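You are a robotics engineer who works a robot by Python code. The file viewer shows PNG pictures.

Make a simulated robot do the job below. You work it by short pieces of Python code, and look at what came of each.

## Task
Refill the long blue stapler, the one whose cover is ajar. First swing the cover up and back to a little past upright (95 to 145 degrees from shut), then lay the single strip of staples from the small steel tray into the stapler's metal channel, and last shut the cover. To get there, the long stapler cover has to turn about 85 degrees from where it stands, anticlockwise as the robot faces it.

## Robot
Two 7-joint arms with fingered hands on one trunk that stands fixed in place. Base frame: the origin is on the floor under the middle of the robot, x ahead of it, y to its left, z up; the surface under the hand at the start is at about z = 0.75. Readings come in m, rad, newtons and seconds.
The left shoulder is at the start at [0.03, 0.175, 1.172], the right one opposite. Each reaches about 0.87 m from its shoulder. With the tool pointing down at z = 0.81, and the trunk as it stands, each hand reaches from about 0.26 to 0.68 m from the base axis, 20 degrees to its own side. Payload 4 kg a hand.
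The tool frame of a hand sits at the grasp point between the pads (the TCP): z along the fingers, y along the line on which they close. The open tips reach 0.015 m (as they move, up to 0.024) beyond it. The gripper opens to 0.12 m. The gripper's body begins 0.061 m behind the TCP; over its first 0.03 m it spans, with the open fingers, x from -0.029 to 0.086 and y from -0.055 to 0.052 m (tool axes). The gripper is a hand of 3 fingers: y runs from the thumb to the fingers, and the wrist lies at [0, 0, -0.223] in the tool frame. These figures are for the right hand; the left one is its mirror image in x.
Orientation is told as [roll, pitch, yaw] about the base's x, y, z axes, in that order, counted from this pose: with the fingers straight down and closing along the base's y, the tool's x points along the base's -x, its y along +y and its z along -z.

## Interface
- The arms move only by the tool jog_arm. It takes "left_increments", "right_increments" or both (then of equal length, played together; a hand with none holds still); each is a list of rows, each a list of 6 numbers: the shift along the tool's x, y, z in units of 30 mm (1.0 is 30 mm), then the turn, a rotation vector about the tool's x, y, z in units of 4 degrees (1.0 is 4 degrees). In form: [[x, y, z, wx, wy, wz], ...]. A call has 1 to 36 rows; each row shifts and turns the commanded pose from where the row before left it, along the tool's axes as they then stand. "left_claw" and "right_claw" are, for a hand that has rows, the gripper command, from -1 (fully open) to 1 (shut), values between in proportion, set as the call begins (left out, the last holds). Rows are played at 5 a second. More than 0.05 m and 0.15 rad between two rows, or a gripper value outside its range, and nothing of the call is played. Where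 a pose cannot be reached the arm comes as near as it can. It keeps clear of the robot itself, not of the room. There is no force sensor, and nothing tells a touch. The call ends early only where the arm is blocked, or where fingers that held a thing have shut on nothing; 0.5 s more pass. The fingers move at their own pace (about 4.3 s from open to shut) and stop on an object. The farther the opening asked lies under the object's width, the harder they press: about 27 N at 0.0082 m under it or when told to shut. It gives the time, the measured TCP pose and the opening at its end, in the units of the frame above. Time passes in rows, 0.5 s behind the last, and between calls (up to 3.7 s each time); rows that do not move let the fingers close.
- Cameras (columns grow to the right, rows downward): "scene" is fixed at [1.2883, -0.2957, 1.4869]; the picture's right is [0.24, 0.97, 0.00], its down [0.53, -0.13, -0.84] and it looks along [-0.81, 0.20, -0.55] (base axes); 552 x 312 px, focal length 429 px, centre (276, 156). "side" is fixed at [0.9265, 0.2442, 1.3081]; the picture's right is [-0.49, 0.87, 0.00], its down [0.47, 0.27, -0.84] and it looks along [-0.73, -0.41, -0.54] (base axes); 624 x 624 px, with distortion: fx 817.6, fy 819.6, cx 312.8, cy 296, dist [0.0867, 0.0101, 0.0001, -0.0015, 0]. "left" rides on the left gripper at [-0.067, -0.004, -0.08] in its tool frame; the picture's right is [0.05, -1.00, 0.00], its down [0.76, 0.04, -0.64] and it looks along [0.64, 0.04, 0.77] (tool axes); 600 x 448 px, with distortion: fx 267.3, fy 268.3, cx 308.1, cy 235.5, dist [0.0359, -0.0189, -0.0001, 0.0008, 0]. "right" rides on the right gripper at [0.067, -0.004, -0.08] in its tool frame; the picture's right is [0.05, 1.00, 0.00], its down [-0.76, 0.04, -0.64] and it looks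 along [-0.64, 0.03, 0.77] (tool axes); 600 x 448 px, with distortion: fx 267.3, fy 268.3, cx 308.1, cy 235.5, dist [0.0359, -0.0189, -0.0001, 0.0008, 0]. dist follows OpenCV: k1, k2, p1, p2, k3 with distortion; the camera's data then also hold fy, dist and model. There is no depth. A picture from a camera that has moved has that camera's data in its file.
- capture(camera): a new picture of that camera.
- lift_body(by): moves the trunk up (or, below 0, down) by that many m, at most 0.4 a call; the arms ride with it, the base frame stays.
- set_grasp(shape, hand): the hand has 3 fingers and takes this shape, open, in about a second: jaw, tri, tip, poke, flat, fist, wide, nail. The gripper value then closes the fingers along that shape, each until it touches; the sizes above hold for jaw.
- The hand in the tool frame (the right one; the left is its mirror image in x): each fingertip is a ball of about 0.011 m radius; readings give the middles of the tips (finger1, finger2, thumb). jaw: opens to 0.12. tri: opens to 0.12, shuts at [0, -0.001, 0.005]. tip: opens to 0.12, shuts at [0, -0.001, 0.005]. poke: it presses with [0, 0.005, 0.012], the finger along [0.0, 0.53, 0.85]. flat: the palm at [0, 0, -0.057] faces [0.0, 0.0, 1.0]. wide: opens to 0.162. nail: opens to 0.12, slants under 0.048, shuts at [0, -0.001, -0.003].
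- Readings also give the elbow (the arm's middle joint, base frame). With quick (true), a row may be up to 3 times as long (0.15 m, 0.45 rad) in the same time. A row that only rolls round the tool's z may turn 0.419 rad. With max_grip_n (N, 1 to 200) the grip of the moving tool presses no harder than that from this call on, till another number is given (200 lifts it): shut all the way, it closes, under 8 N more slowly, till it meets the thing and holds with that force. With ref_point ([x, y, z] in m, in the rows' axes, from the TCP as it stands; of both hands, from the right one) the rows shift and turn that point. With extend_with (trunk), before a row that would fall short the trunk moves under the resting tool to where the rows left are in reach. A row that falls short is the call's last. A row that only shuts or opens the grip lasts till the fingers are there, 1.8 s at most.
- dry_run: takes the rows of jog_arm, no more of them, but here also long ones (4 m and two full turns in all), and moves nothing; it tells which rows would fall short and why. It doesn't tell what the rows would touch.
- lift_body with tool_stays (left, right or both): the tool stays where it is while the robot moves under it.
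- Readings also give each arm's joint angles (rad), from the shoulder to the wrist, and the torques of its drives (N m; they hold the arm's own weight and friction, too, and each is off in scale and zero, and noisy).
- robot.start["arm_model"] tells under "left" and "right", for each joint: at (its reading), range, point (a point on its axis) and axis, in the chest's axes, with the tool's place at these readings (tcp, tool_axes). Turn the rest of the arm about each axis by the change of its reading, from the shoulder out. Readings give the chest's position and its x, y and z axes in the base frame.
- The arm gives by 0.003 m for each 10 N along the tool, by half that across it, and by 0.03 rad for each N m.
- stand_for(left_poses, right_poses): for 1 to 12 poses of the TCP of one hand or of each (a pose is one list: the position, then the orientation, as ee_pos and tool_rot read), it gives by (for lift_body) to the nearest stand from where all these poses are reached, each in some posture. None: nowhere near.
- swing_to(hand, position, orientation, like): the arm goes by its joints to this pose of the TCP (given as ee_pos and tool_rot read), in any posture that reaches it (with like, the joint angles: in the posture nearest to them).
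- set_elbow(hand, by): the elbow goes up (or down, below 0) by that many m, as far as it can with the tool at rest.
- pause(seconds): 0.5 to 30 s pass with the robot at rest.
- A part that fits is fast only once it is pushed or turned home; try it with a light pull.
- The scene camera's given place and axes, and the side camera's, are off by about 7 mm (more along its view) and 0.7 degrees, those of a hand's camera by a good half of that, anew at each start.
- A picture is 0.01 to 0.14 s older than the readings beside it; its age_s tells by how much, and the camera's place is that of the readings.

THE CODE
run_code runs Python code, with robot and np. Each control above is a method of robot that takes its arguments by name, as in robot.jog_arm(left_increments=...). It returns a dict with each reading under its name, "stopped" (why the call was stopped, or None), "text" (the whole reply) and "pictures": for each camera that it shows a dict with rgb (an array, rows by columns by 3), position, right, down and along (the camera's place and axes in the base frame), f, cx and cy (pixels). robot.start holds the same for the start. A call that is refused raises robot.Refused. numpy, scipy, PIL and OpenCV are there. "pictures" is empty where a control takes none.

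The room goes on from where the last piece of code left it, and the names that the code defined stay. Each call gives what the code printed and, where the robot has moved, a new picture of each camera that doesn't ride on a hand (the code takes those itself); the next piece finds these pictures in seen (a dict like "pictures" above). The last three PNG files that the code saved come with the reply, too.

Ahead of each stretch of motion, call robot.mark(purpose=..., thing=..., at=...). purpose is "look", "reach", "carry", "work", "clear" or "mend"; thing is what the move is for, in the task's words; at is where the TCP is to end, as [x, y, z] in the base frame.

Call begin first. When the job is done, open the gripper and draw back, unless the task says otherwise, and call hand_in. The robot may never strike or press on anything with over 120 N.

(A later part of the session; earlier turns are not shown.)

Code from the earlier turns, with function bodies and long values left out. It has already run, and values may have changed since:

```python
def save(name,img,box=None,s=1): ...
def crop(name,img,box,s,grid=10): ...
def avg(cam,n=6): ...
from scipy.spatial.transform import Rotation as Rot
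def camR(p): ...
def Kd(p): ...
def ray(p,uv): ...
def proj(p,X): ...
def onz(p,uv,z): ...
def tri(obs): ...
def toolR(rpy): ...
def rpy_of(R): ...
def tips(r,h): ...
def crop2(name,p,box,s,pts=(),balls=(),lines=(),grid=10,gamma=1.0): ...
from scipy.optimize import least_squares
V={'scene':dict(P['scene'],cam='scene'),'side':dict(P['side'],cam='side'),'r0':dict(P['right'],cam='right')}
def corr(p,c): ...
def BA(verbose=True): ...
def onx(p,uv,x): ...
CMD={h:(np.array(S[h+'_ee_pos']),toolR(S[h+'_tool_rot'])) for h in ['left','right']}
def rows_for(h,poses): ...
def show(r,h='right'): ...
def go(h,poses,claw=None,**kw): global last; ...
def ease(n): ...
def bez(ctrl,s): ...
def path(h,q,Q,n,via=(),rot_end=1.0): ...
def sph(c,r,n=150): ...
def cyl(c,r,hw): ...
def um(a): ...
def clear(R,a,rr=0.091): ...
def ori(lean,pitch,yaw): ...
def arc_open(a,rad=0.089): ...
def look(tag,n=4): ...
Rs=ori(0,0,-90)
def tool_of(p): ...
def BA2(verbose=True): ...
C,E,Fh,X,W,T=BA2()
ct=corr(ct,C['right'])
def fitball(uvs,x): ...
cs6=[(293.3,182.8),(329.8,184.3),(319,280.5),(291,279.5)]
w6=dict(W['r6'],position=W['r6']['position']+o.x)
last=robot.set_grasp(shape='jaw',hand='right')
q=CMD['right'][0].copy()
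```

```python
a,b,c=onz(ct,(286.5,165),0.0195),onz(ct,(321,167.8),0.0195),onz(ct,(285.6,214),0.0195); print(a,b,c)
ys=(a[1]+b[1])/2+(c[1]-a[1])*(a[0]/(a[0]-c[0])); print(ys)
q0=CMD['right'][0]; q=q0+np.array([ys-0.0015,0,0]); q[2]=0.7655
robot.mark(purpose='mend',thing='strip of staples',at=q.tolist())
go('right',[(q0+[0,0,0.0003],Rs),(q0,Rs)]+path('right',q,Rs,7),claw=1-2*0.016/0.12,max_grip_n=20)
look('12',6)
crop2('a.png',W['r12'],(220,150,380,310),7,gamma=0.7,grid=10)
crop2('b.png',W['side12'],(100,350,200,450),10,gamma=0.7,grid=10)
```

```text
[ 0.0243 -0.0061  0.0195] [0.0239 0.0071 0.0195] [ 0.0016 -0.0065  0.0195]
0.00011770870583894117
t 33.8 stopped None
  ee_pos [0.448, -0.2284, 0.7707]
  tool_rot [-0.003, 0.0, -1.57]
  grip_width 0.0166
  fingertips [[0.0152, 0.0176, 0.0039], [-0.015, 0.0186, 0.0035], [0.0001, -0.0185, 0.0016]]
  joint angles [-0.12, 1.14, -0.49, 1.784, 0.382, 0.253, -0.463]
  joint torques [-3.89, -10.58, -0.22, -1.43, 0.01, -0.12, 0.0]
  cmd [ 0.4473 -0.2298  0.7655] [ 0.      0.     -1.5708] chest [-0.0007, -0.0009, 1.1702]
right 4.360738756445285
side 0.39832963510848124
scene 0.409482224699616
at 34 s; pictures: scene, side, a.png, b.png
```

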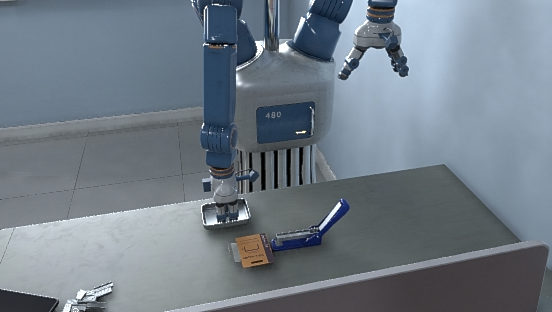

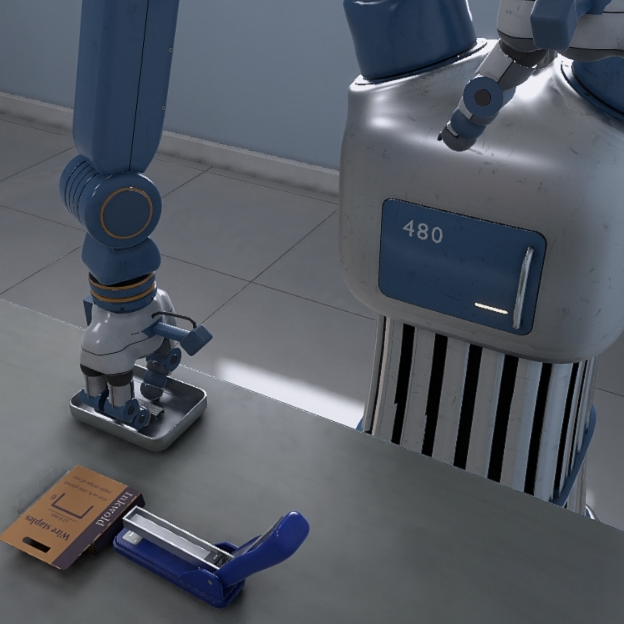

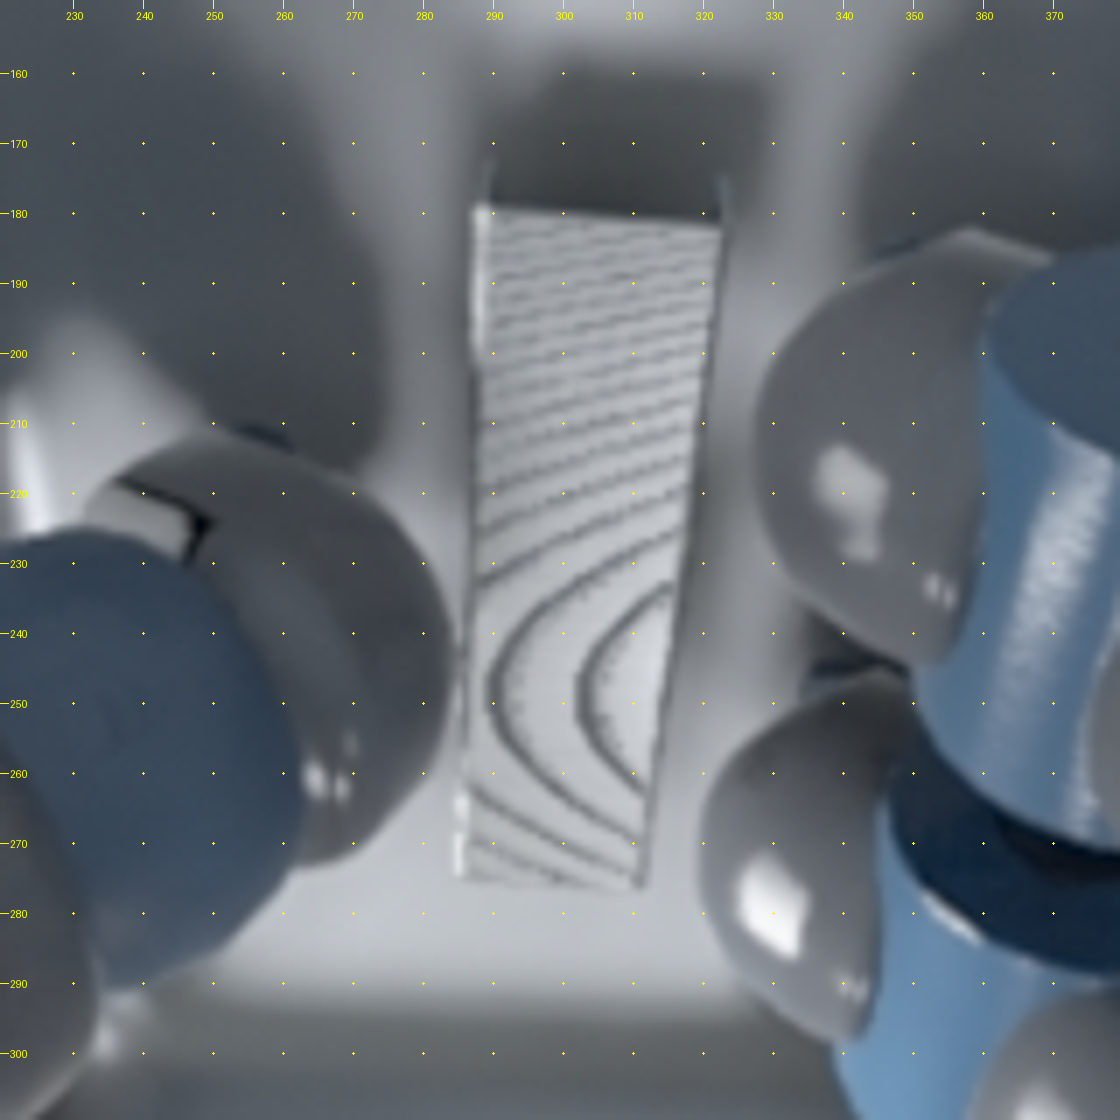

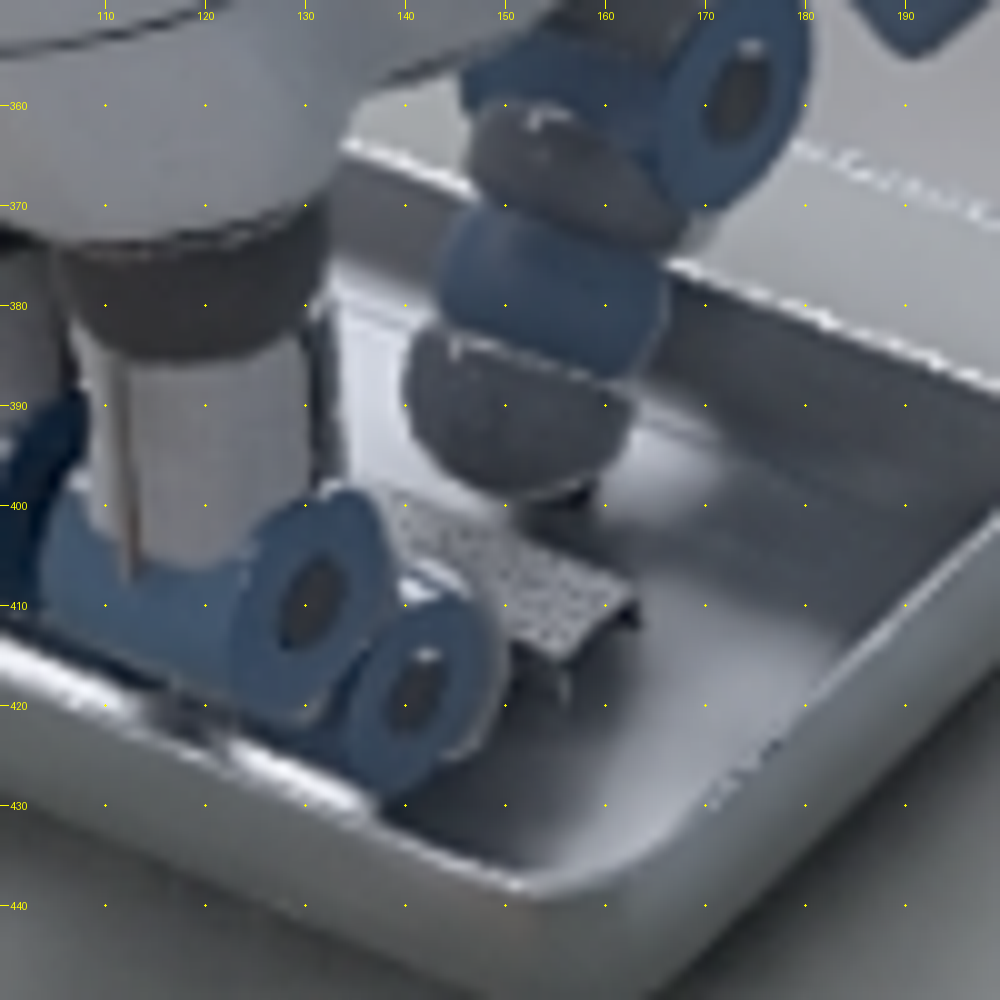

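```python
def strip_pnp(cs,extra=()):
    obj=np.array([[0.025,-0.0064,0],[0.025,0.0064,0],[-0.025,0.0064,0],[-0.025,-0.0064,0]])
    f=lambda x:(proj(ct,obj@Rot.from_rotvec([0,0,x[3]]).as_matrix().T+x[:3])-cs).ravel()
    o=least_squares(f,[0,0,0.01,0],x_scale=0.001); return o.x,np.round(o.fun,1)
cs12=[(286.6,178.6),(323,181.6),(311.7,276.8),(284,275.2)]
print(strip_pnp(cs12)); print(strip_pnp([(290,177.5),(325.5,179.3),(316.7,275.3),(289,274)])); print(strip_pnp(cs6))
print('leg',onx(ct,(289.8,172),0.0245),onx(ct,(322.7,174.5),0.0245))
# register the hand view on the side view by the strip's near end
Xa=onz(W['side'],(163.5,407.7),0.7636); Xb=onz(W['side'],(155.8,415),0.7636); print(Xa,Xb)
x=strip_pnp(cs12)[0]; t,R=tool_of(V['r12']); d=(Xa+Xb)/2-(t+R@(x[:3]+[0.025,0.025*x[3],0])); print(d)
w=dict(W['r12'],position=W['r12']['position']+d)
print('nail',tri([(w,(258,210.5)),(W['side12'],(157.8,400.3))]))
print('leg',tri([(w,(289.8,172)),(W['side12'],(163.5,412.3))]))
print('tball',tri([(w,(253,243.5)),(W['side12'],(151.3,388))]))
print('cap',tri([(w,(394.5,201)),(W['side12'],(141.3,418.5))]))
print('equators',onx(ct,(327,214),0.015),onx(ct,(319.3,272),-0.015),onx(ct,(284.5,244.5),0))
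```

```text
(array([-0.0006,  0.0006,  0.0082,  0.0204]), array([ 0. ,  0.2,  0. , -0.2, -0.3, -0. ,  0.2,  0.1]))
(array([-0.0003,  0.0023,  0.009 , -0.0061]), array([-0.4,  0.1,  0.4, -0. , -0.3, -0.2,  0.3,  0.1]))
(array([-0.0007,  0.0035,  0.0061, -0.0013]), array([-0.3, -0.2,  0.2,  0.2, -0.2,  0. ,  0.3, -0.1]))
leg [ 0.0245 -0.0045  0.0135] [0.0245 0.0075 0.0129]
[ 0.4432 -0.2034  0.7636] [ 0.4558 -0.2031  0.7636]
[-0.0008  0.0014  0.0015]
nail (array([ 0.431 , -0.2214,  0.7572]), [array([-0.1, -0.5]), array([-0.2, -0.1])])
leg (array([ 0.4439, -0.2034,  0.758 ]), [array([0.1, 0.2]), array([0.1, 0. ])])
tball (array([ 0.4307, -0.2282,  0.7704]), [array([-0. ,  0.2]), array([0. , 0.1])])
cap (array([ 0.4777, -0.2018,  0.7764]), [array([-0. , -0.4]), array([-0.1, -0.1])])
equators [0.015  0.0095 0.0017] [-0.015   0.0092  0.0016] [ 0.     -0.0056  0.0013]
at 34 s; pictures: none, as the robot has not moved
```

```python
q=CMD['right'][0]+np.array([-0.0008,0,0.001])
robot.mark(purpose='reach',thing='strip of staples',at=q.tolist())
go('right',[(q,Rs)]*3,claw=1-2*0.006/0.12,max_grip_n=4)
look('13',6)
crop2('a.png',W['r13'],(220,150,380,310),7,gamma=0.7,grid=10)
crop2('b.png',W['side13'],(100,350,200,450),10,gamma=0.7,grid=10)
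```

```text
t 34.7 stopped None
  ee_pos [0.4468, -0.2288, 0.7707]
  tool_rot [-0.003, 0.002, -1.57]
  grip_width 0.0098
  fingertips [[0.0148, 0.0144, 0.0043], [-0.0148, 0.0138, 0.0036], [0.0003, -0.0142, 0.0017]]
  joint angles [-0.119, 1.138, -0.487, 1.789, 0.382, 0.248, -0.464]
  joint torques [-3.74, -11.94, -0.11, -2.23, -0.02, -0.45, -0.07]
  cmd [ 0.4465 -0.2298  0.7665] [ 0.      0.     -1.5708] chest [-0.0006, -0.001, 1.1701]
right 3.039849749955684
side 0.3979726536817883
scene 0.41143220457079155
at 35 s; pictures: scene, side, a.png, b.png
```

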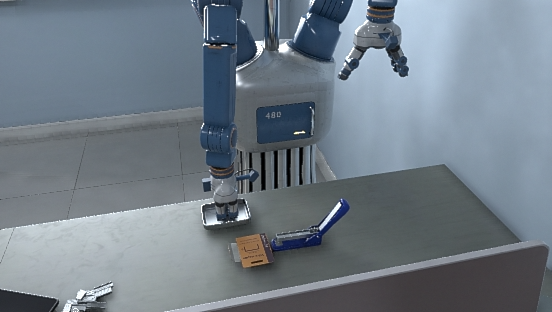

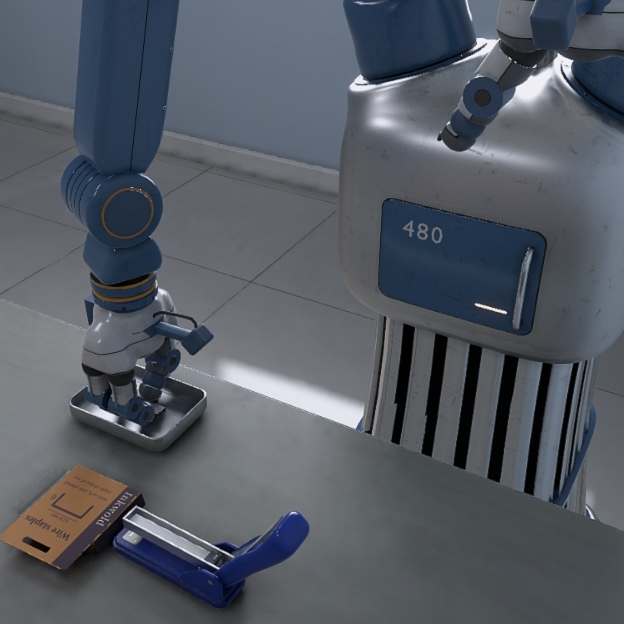

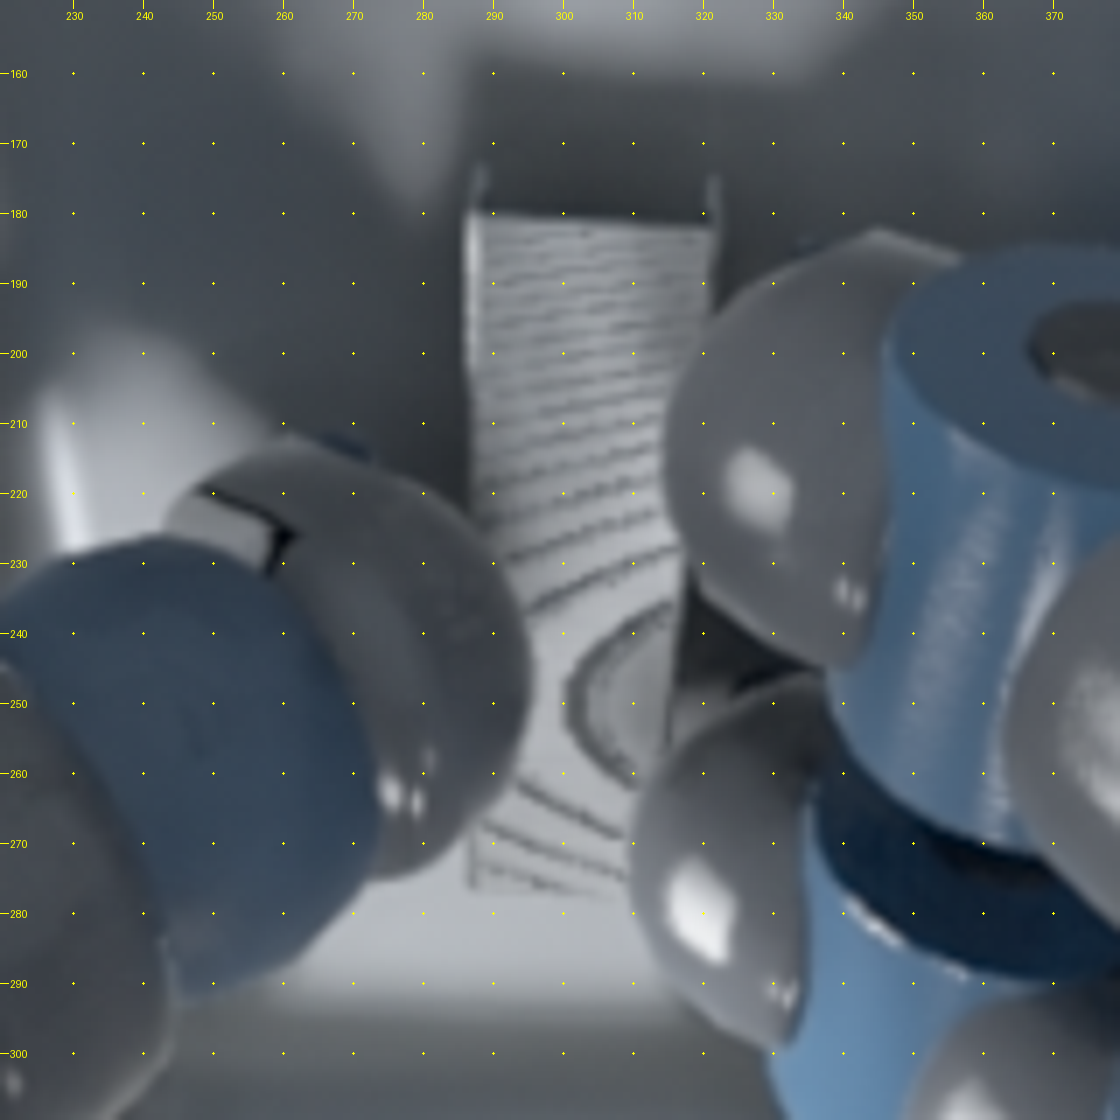

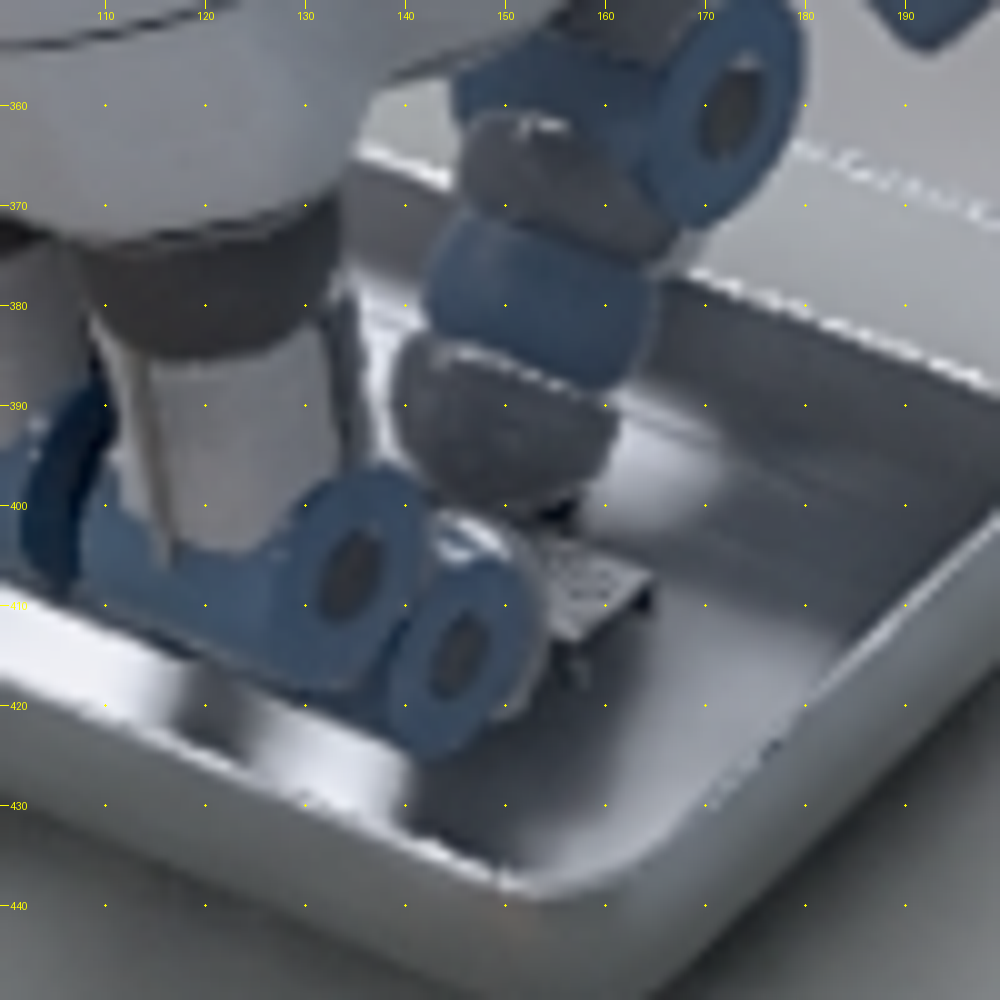

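```python
q=CMD['right'][0].copy(); q[2]=0.780
robot.mark(purpose='carry',thing='strip of staples',at=[0.583,-0.088,0.799])
go('right',path('right',q,Rs,6))
look('14',6)
crop2('a.png',W['r14'],(220,150,380,310),7,gamma=0.7,grid=10)
crop2('b.png',W['side14'],(100,350,200,450),10,gamma=0.7,grid=10)
crop2('c.png',W['scene14'],(195,180,255,235),16,gamma=0.7,grid=10)
```

```text
t 36.4 stopped None
  ee_pos [0.4469, -0.2305, 0.7794]
  tool_rot [0.001, 0.002, -1.57]
  grip_width 0.0063
  fingertips [[0.0147, 0.0131, 0.0032], [-0.0152, 0.013, 0.0045], [0.0003, -0.0142, 0.0017]]
  joint angles [-0.131, 1.11, -0.496, 1.81, 0.379, 0.253, -0.463]
  joint torques [-4.8, -13.94, -0.54, -2.05, -0.04, 0.07, -0.05]
  cmd [ 0.4465 -0.2298  0.78  ] [ 0.      0.     -1.5708] chest [0.0006, -0.0001, 1.17]
right 5.315144427457505
side 0.39891390327087445
scene 0.41090091973244147
at 36 s; pictures: scene, side, a.png, b.png, c.png
```

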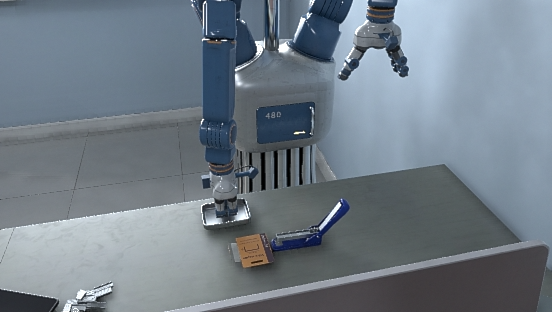

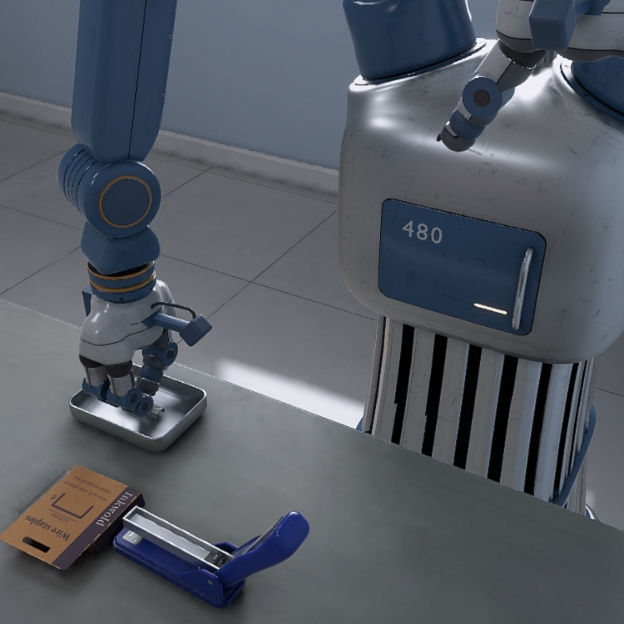

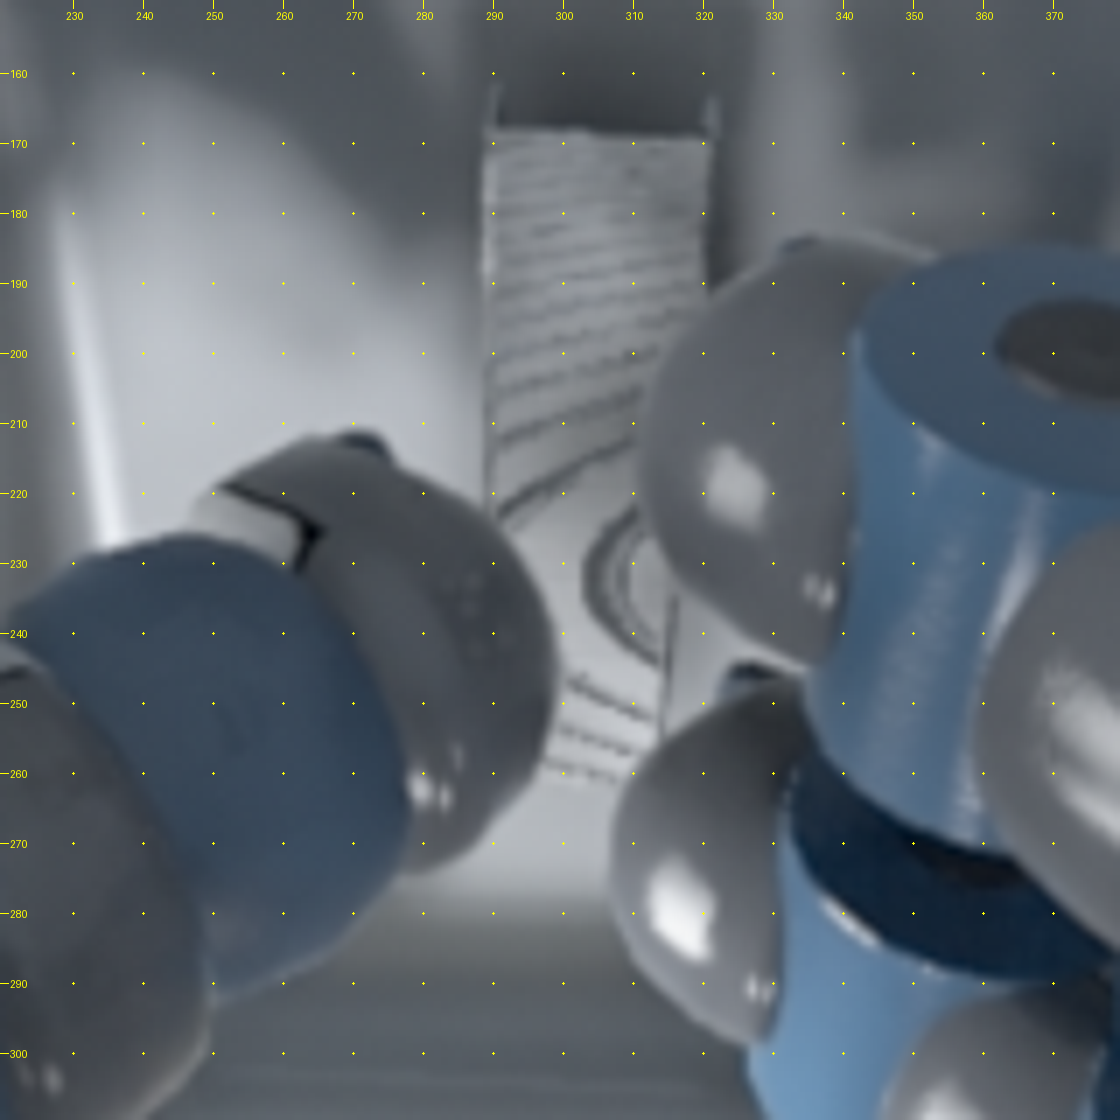

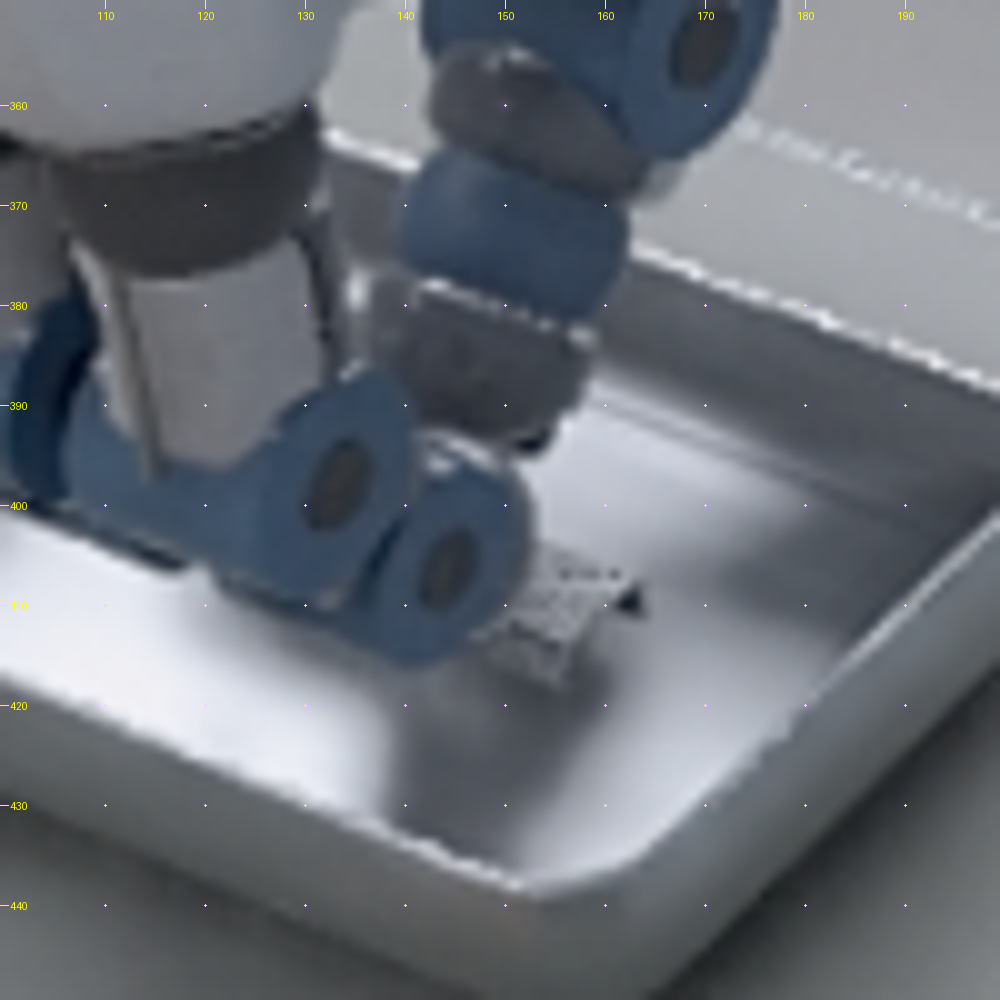

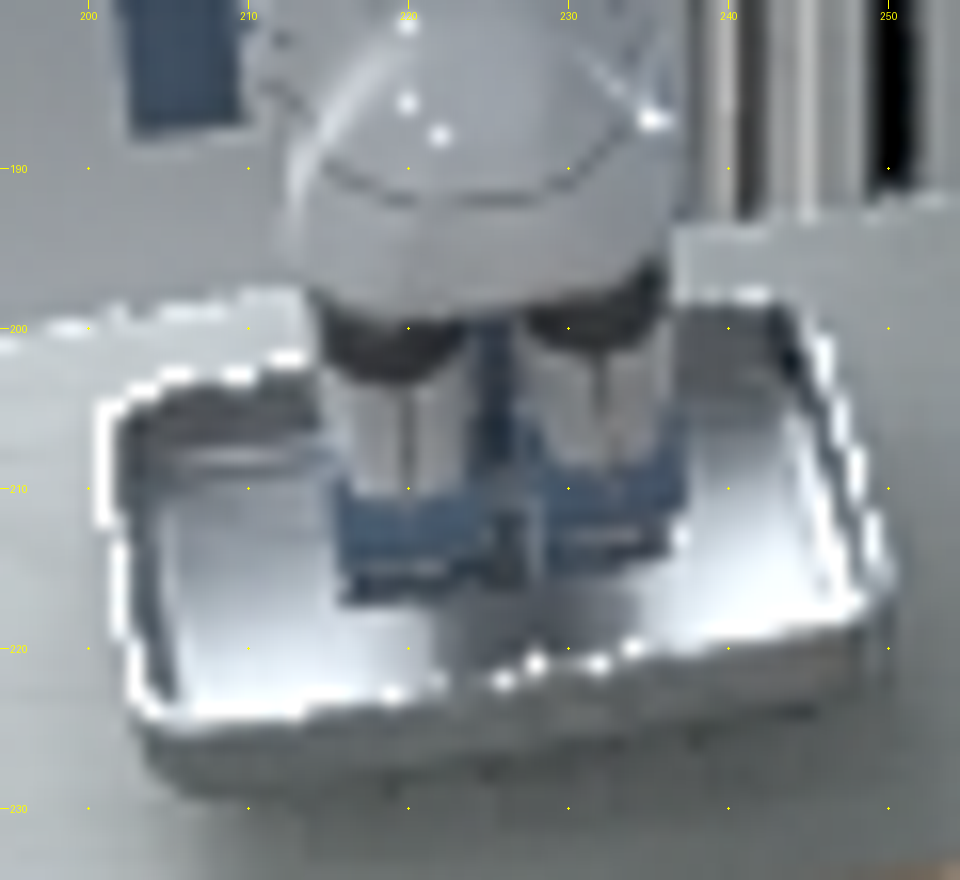

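```python
for v,uvs in [('r4',[(300,57),(290,288.5)]),('r6',[(310,76),(300,338.5)])]:
    w=W[v] if v=='r4' else w6
    print([onz(w,uv,0.773) for uv in uvs])
print(onz(W['side'],(95,381),0.773),onz(W['side'],(185,415),0.773))
print(onz(ct,(288.3,167.3),0.0175),onz(ct,(322,169),0.0175),tool_of(V['r14'])[0])
```

```text
[array([ 0.4484, -0.1701,  0.773 ]), array([ 0.4464, -0.2868,  0.773 ])]
[array([ 0.4493, -0.1703,  0.773 ]), array([ 0.4511, -0.2877,  0.773 ])]
[ 0.4521 -0.284   0.773 ] [ 0.4501 -0.1703  0.773 ]
[ 0.0244 -0.0053  0.0175] [0.0244 0.0074 0.0175] [ 0.4479 -0.2279  0.7797]
at 36 s; pictures: none, as the robot has not moved
```

```python
q=CMD['right'][0].copy(); q[2]=0.7715; q[0]-=0.0003
robot.mark(purpose='mend',thing='strip of staples',at=q.tolist())
pp=path('right',q,Rs,3)+[(q+[0.003*s**3,0,0],ori(0,0,-90*(1-s))) for s in ease(16)]
d=robot.dry_run(right_increments=rows_for('right',pp))['text']; print(d)
go('right',pp)
look('15',6)
crop2('a.png',W['r15'],(100,50,500,400),3,gamma=0.7,grid=20)
crop2('b.png',W['side15'],(50,330,220,460),7,gamma=0.7,grid=10)
crop2('c.png',W['scene15'],(195,180,255,235),16,gamma=0.7,grid=10)
```

```text
every row is in reach
right fingertips at the last pose, as now bent (base frame): [[0.434, -0.217, 0.768], [0.464, -0.217, 0.768], [0.449, -0.244, 0.77]]
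t 40.5 stopped stopped in row 19 (right hand): the held thing left the tool; the commanded pose is now the measured one
  ee_pos [0.4492, -0.2301, 0.7725]
  tool_rot [-0.004, 0.006, -0.002]
  grip_width 0.0041
  fingertips [[0.0149, 0.0134, 0.0049], [-0.0149, 0.0147, 0.0046], [0.0003, -0.0151, 0.0041]]
  joint angles [0.033, 1.079, -0.286, 1.78, -0.38, 0.265, -1.365]
  joint torques [-4.48, -14.45, 1.05, -2.01, -0.12, 0.14, -0.06]
  cmd [ 0.4492 -0.2298  0.7715] [0. 0. 0.] chest [0.0004, -0.0001, 1.17]
right 2.489955091636757
side 0.3988715277777778
scene 0.41035124798711753
at 40 s; pictures: scene, side, a.png, b.png, c.png
```

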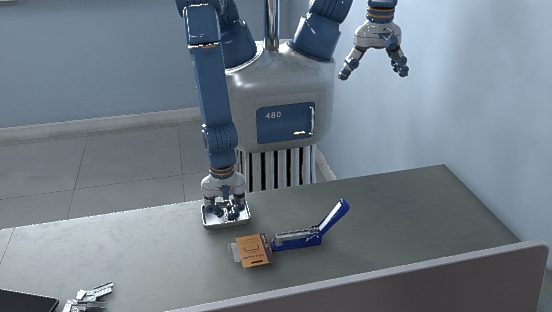

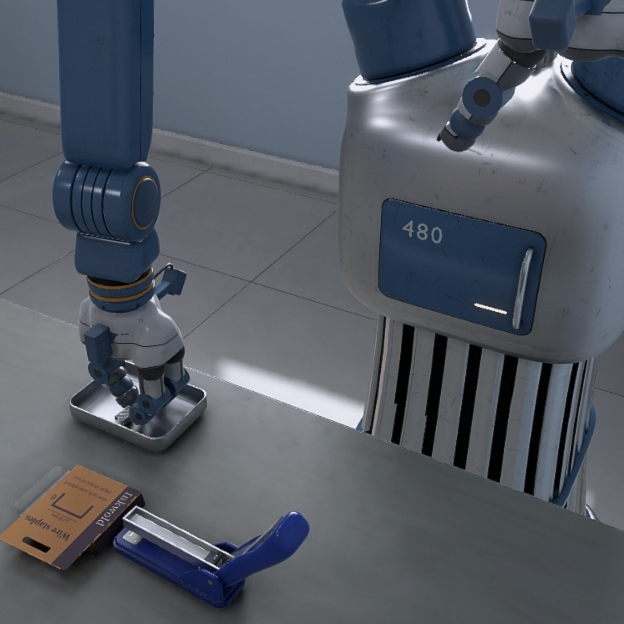

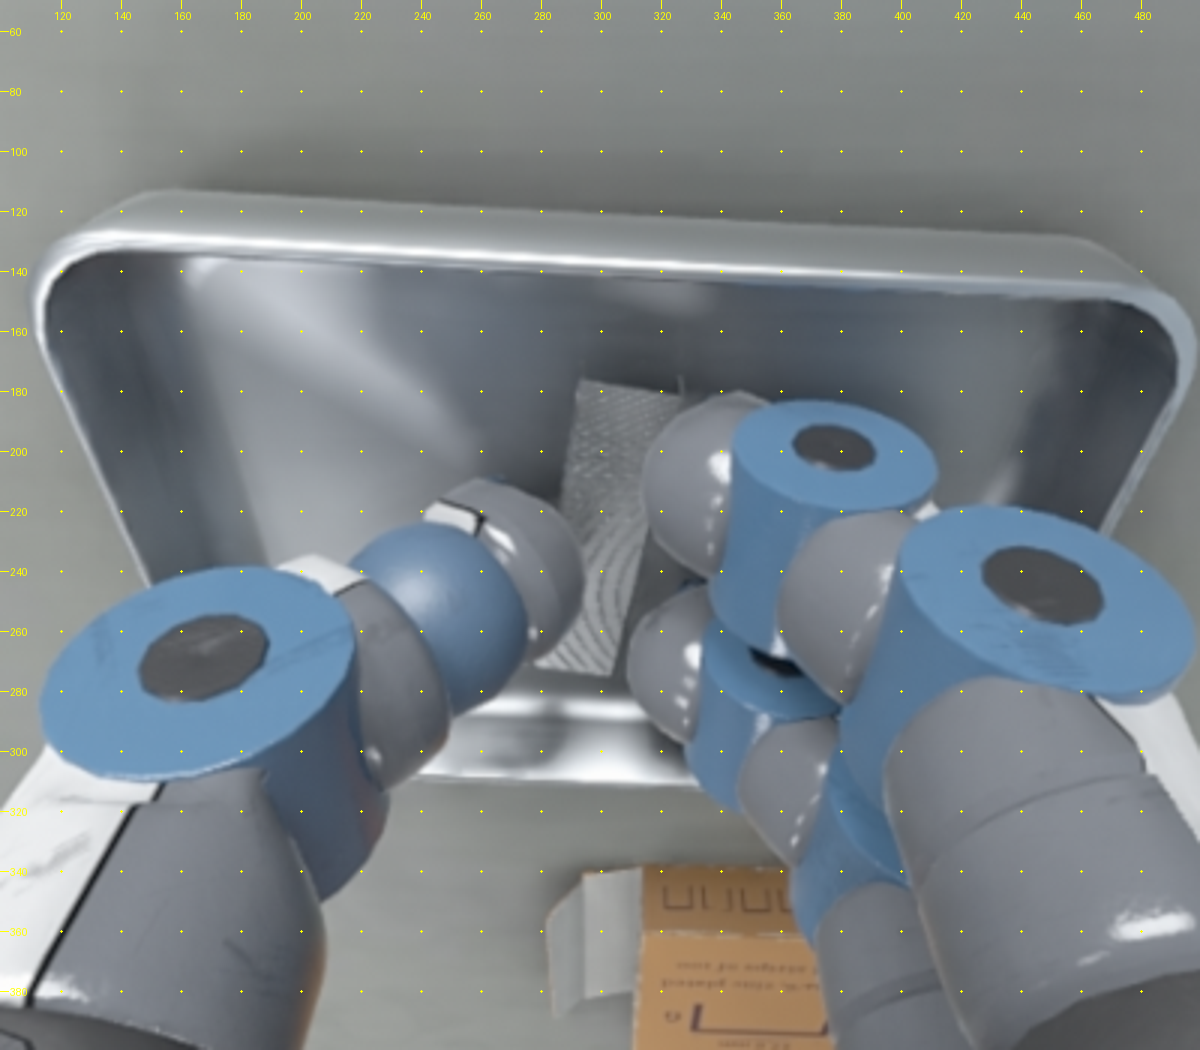

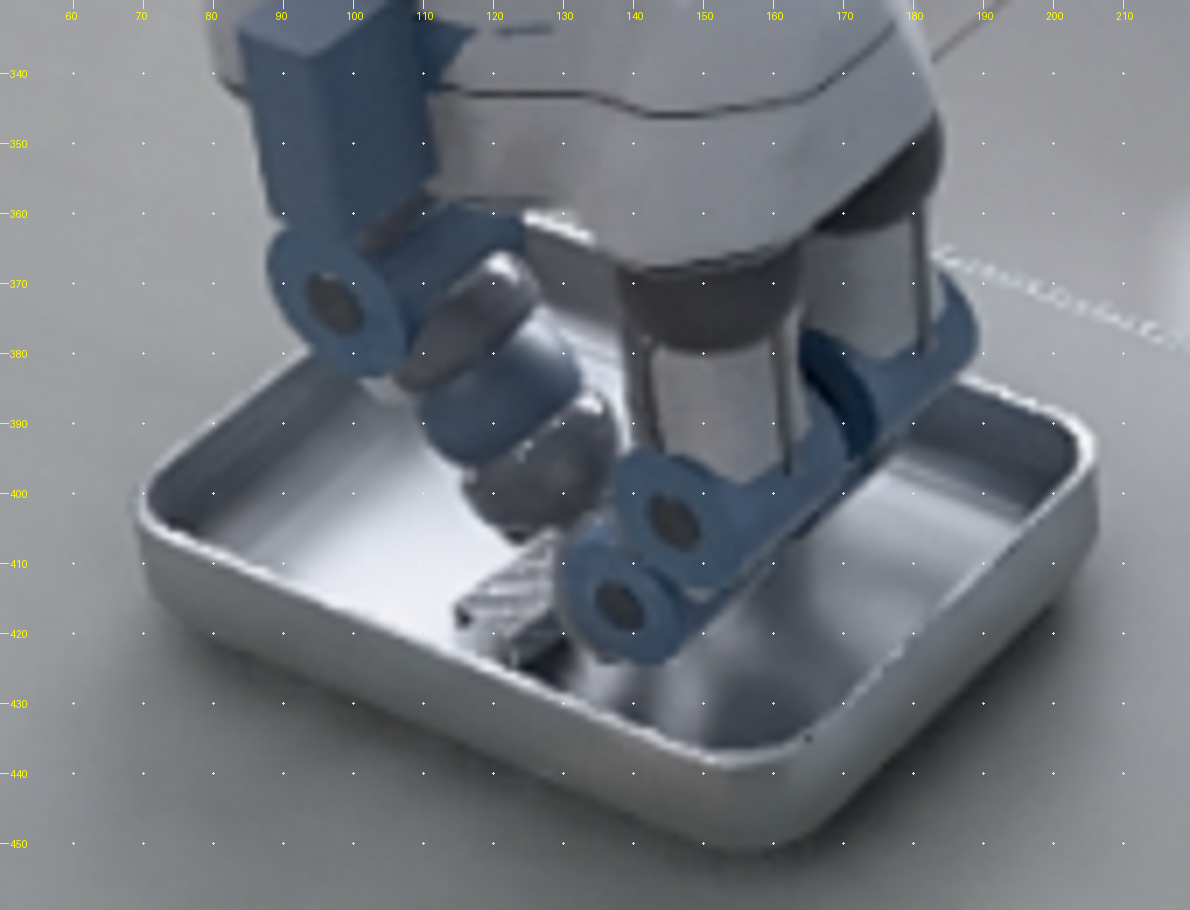

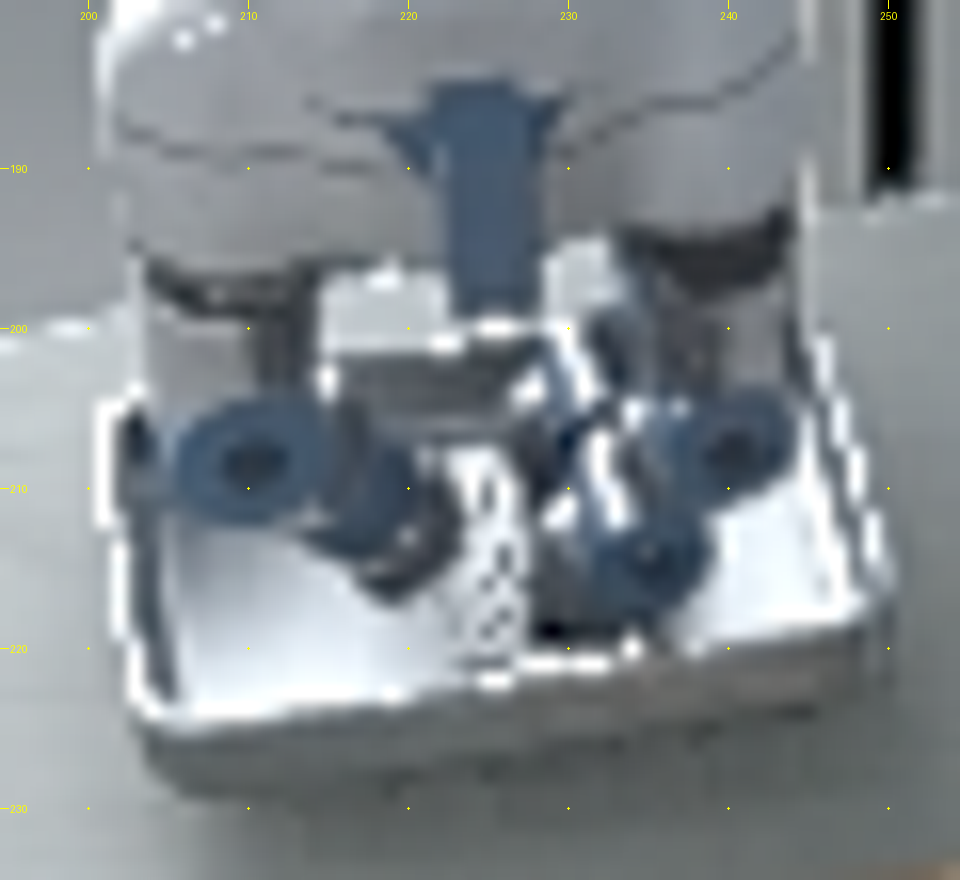

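```python
CMD['right']=(np.array(last['right_ee_pos']),toolR(last['right_tool_rot']))
x,e=strip_pnp([(292.5,175.7),(327.5,181.5),(303.3,275),(276.5,271.5)]); print(x,e)
p,R=CMD['right']; sc=p+R@x[:3]; yaw=np.degrees(last['right_tool_rot'][2]-x[3]); print(sc,yaw)
Rg=ori(0,0,yaw)
q=sc-Rg@np.array([0,0.0012,0]); q[2]=0.802
robot.mark(purpose='mend',thing='strip of staples',at=q.tolist())
go('right',path('right',q,Rg,5,via=[p+[0,0,0.015]]),max_grip_n=20)
last=robot.set_grasp(shape='nail',hand='right')
q2=q.copy(); q2[2]=0.774
robot.mark(purpose='reach',thing='strip of staples',at=[q2[0],q2[1],0.760])
zs=np.interp(np.arange(1,19),[0,10,14,16,17,18],[0.802,0.797,0.787,0.778,0.775,0.774])
go('right',[(np.array([q[0],q[1],z]),Rg) for z in zs],claw=1-2*0.021/0.12)
look('16',6)
crop2('a.png',W['r16'],(220,150,380,310),7,gamma=0.7,grid=10)
crop2('b.png',W['side16'],(50,330,220,460),7,gamma=0.7,grid=10)
```

```text
[-0.0004 -0.0004  0.0094  0.1325] [-0.3 -0.2  0.2  0.3  0.1 -0.   0.  -0.1]
[ 0.4495 -0.2305  0.7631] -7.704854370988506
t 41.8 stopped None
  ee_pos [0.451, -0.2328, 0.8009]
  tool_rot [0.004, -0.001, -0.137]
  grip_width 0.007
  fingertips [[0.0164, 0.0137, 0.0038], [-0.0149, 0.0147, 0.0046], [0.0001, -0.0147, 0.0031]]
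  joint angles [0.01, 0.998, -0.298, 1.829, -0.326, 0.286, -1.288]
  joint torques [-4.49, -14.24, 1.16, -2.22, 0.01, 0.16, -0.04]
  cmd [ 0.4493 -0.2317  0.802 ] [ 0.      0.     -0.1345] chest [0.0005, -0.0002, 1.17]
t 48.8 stopped None
  ee_pos [0.4498, -0.2328, 0.7741]
  tool_rot [0.004, -0.002, -0.137]
  grip_width 0.0216
  fingertips [[0.016, 0.0215, -0.0032], [-0.0151, 0.0213, -0.0029], [0.0002, -0.0218, -0.0057]]
  joint angles [0.031, 1.072, -0.297, 1.791, -0.332, 0.25, -1.283]
  joint torques [-5.11, -14.21, 0.57, -1.66, -0.07, 0.01, -0.01]
  cmd [ 0.4493 -0.2317  0.774 ] [ 0.      0.     -0.1345] chest [0.0005, -0.0001, 1.17]
right 3.016333284461063
side 0.39926061185075606
scene 0.4102051204632726
at 49 s; pictures: scene, side, a.png, b.png
```

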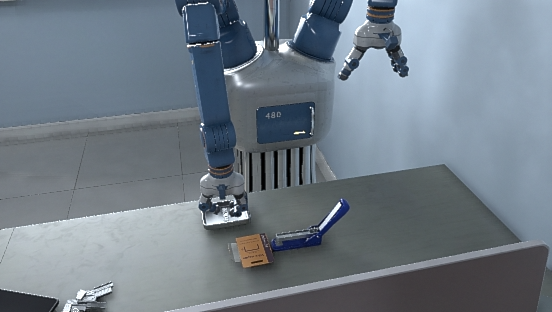

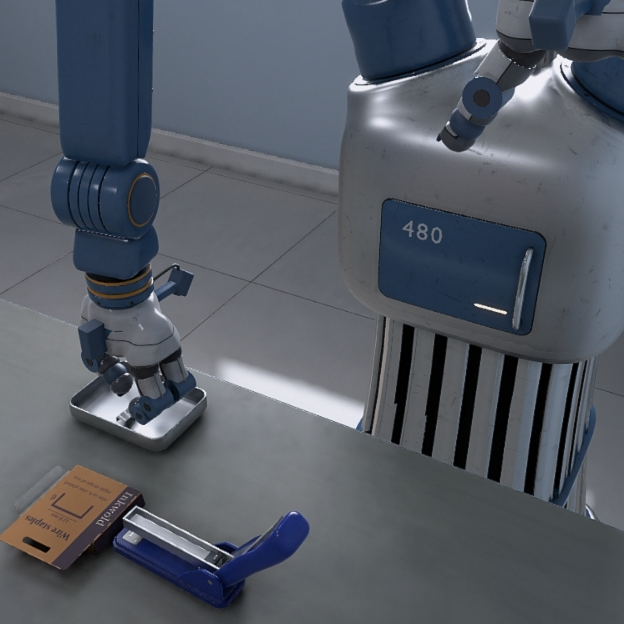

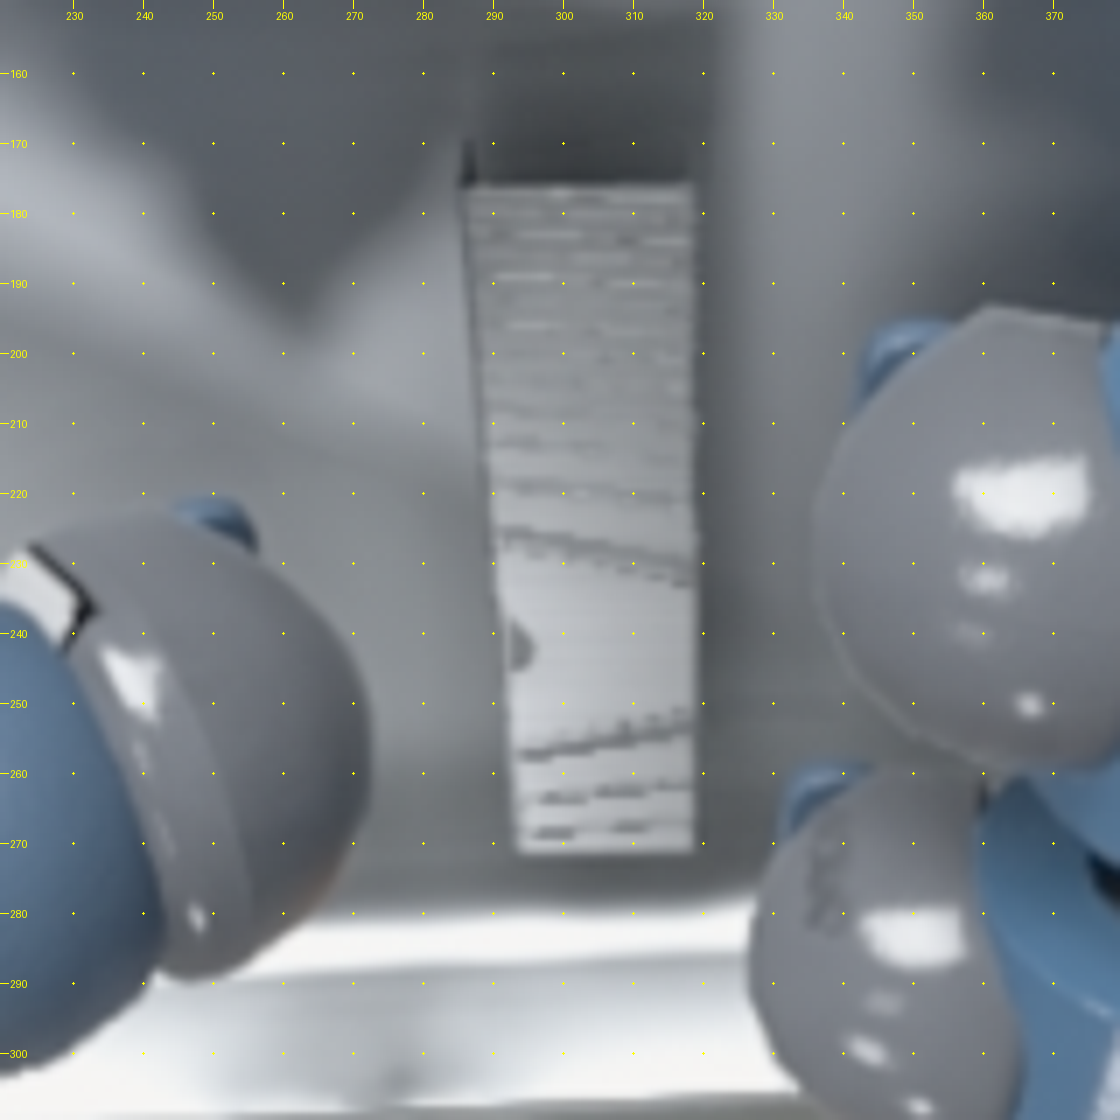

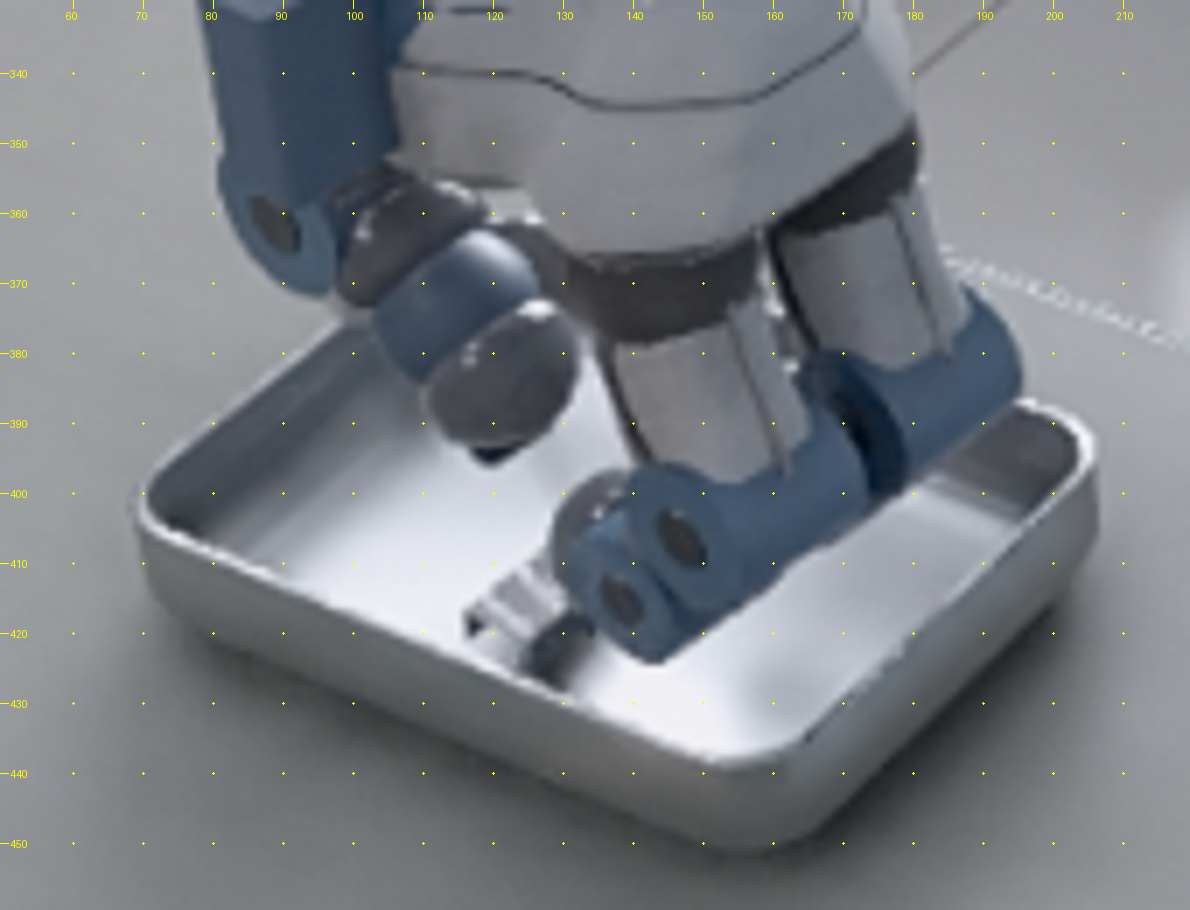

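```python
x,e=strip_pnp([(285,175.8),(319.3,175.3),(318.8,271.5),(292.8,271.6)]); print(x,e)
p,R=CMD['right']; sc=p+R@x[:3]; yaw=yaw-np.degrees(x[3]); Rg=ori(0,0,yaw); print(yaw)
q=sc-Rg@np.array([0,0.0015,0]); q[2]=0.7592
go('right',path('right',q,Rg,6,rot_end=0.6))
look('17',6)
crop2('a.png',W['r17'],(220,150,380,310),7,gamma=0.7,grid=10)
crop2('b.png',W['side17'],(50,330,220,460),7,gamma=0.7,grid=10)
```

```text
[-0.0005  0.0019  0.0112 -0.0742] [-0.7  0.2  0.7  0.1  0.4 -0.3 -0.4 -0.2]
-3.45170750942577
t 50.3 stopped None
  ee_pos [0.4499, -0.2322, 0.761]
  tool_rot [-0.001, -0.001, -0.062]
  grip_width 0.022
  fingertips [[0.016, 0.0215, -0.0032], [-0.0151, 0.0213, -0.0029], [-0.0002, -0.0225, -0.0058]]
  joint angles [0.044, 1.107, -0.29, 1.763, -0.368, 0.244, -1.323]
  joint torques [-5.06, -12.61, 1.13, -1.85, -0.03, -0.38, -0.01]
  cmd [ 0.45   -0.2314  0.7592] [ 0.      0.     -0.0602] chest [0.0001, 0.0001, 1.17]
right 2.215365062955402
side 0.3990885416666667
scene 0.410689954168215
at 50 s; pictures: scene, side, a.png, b.png
```

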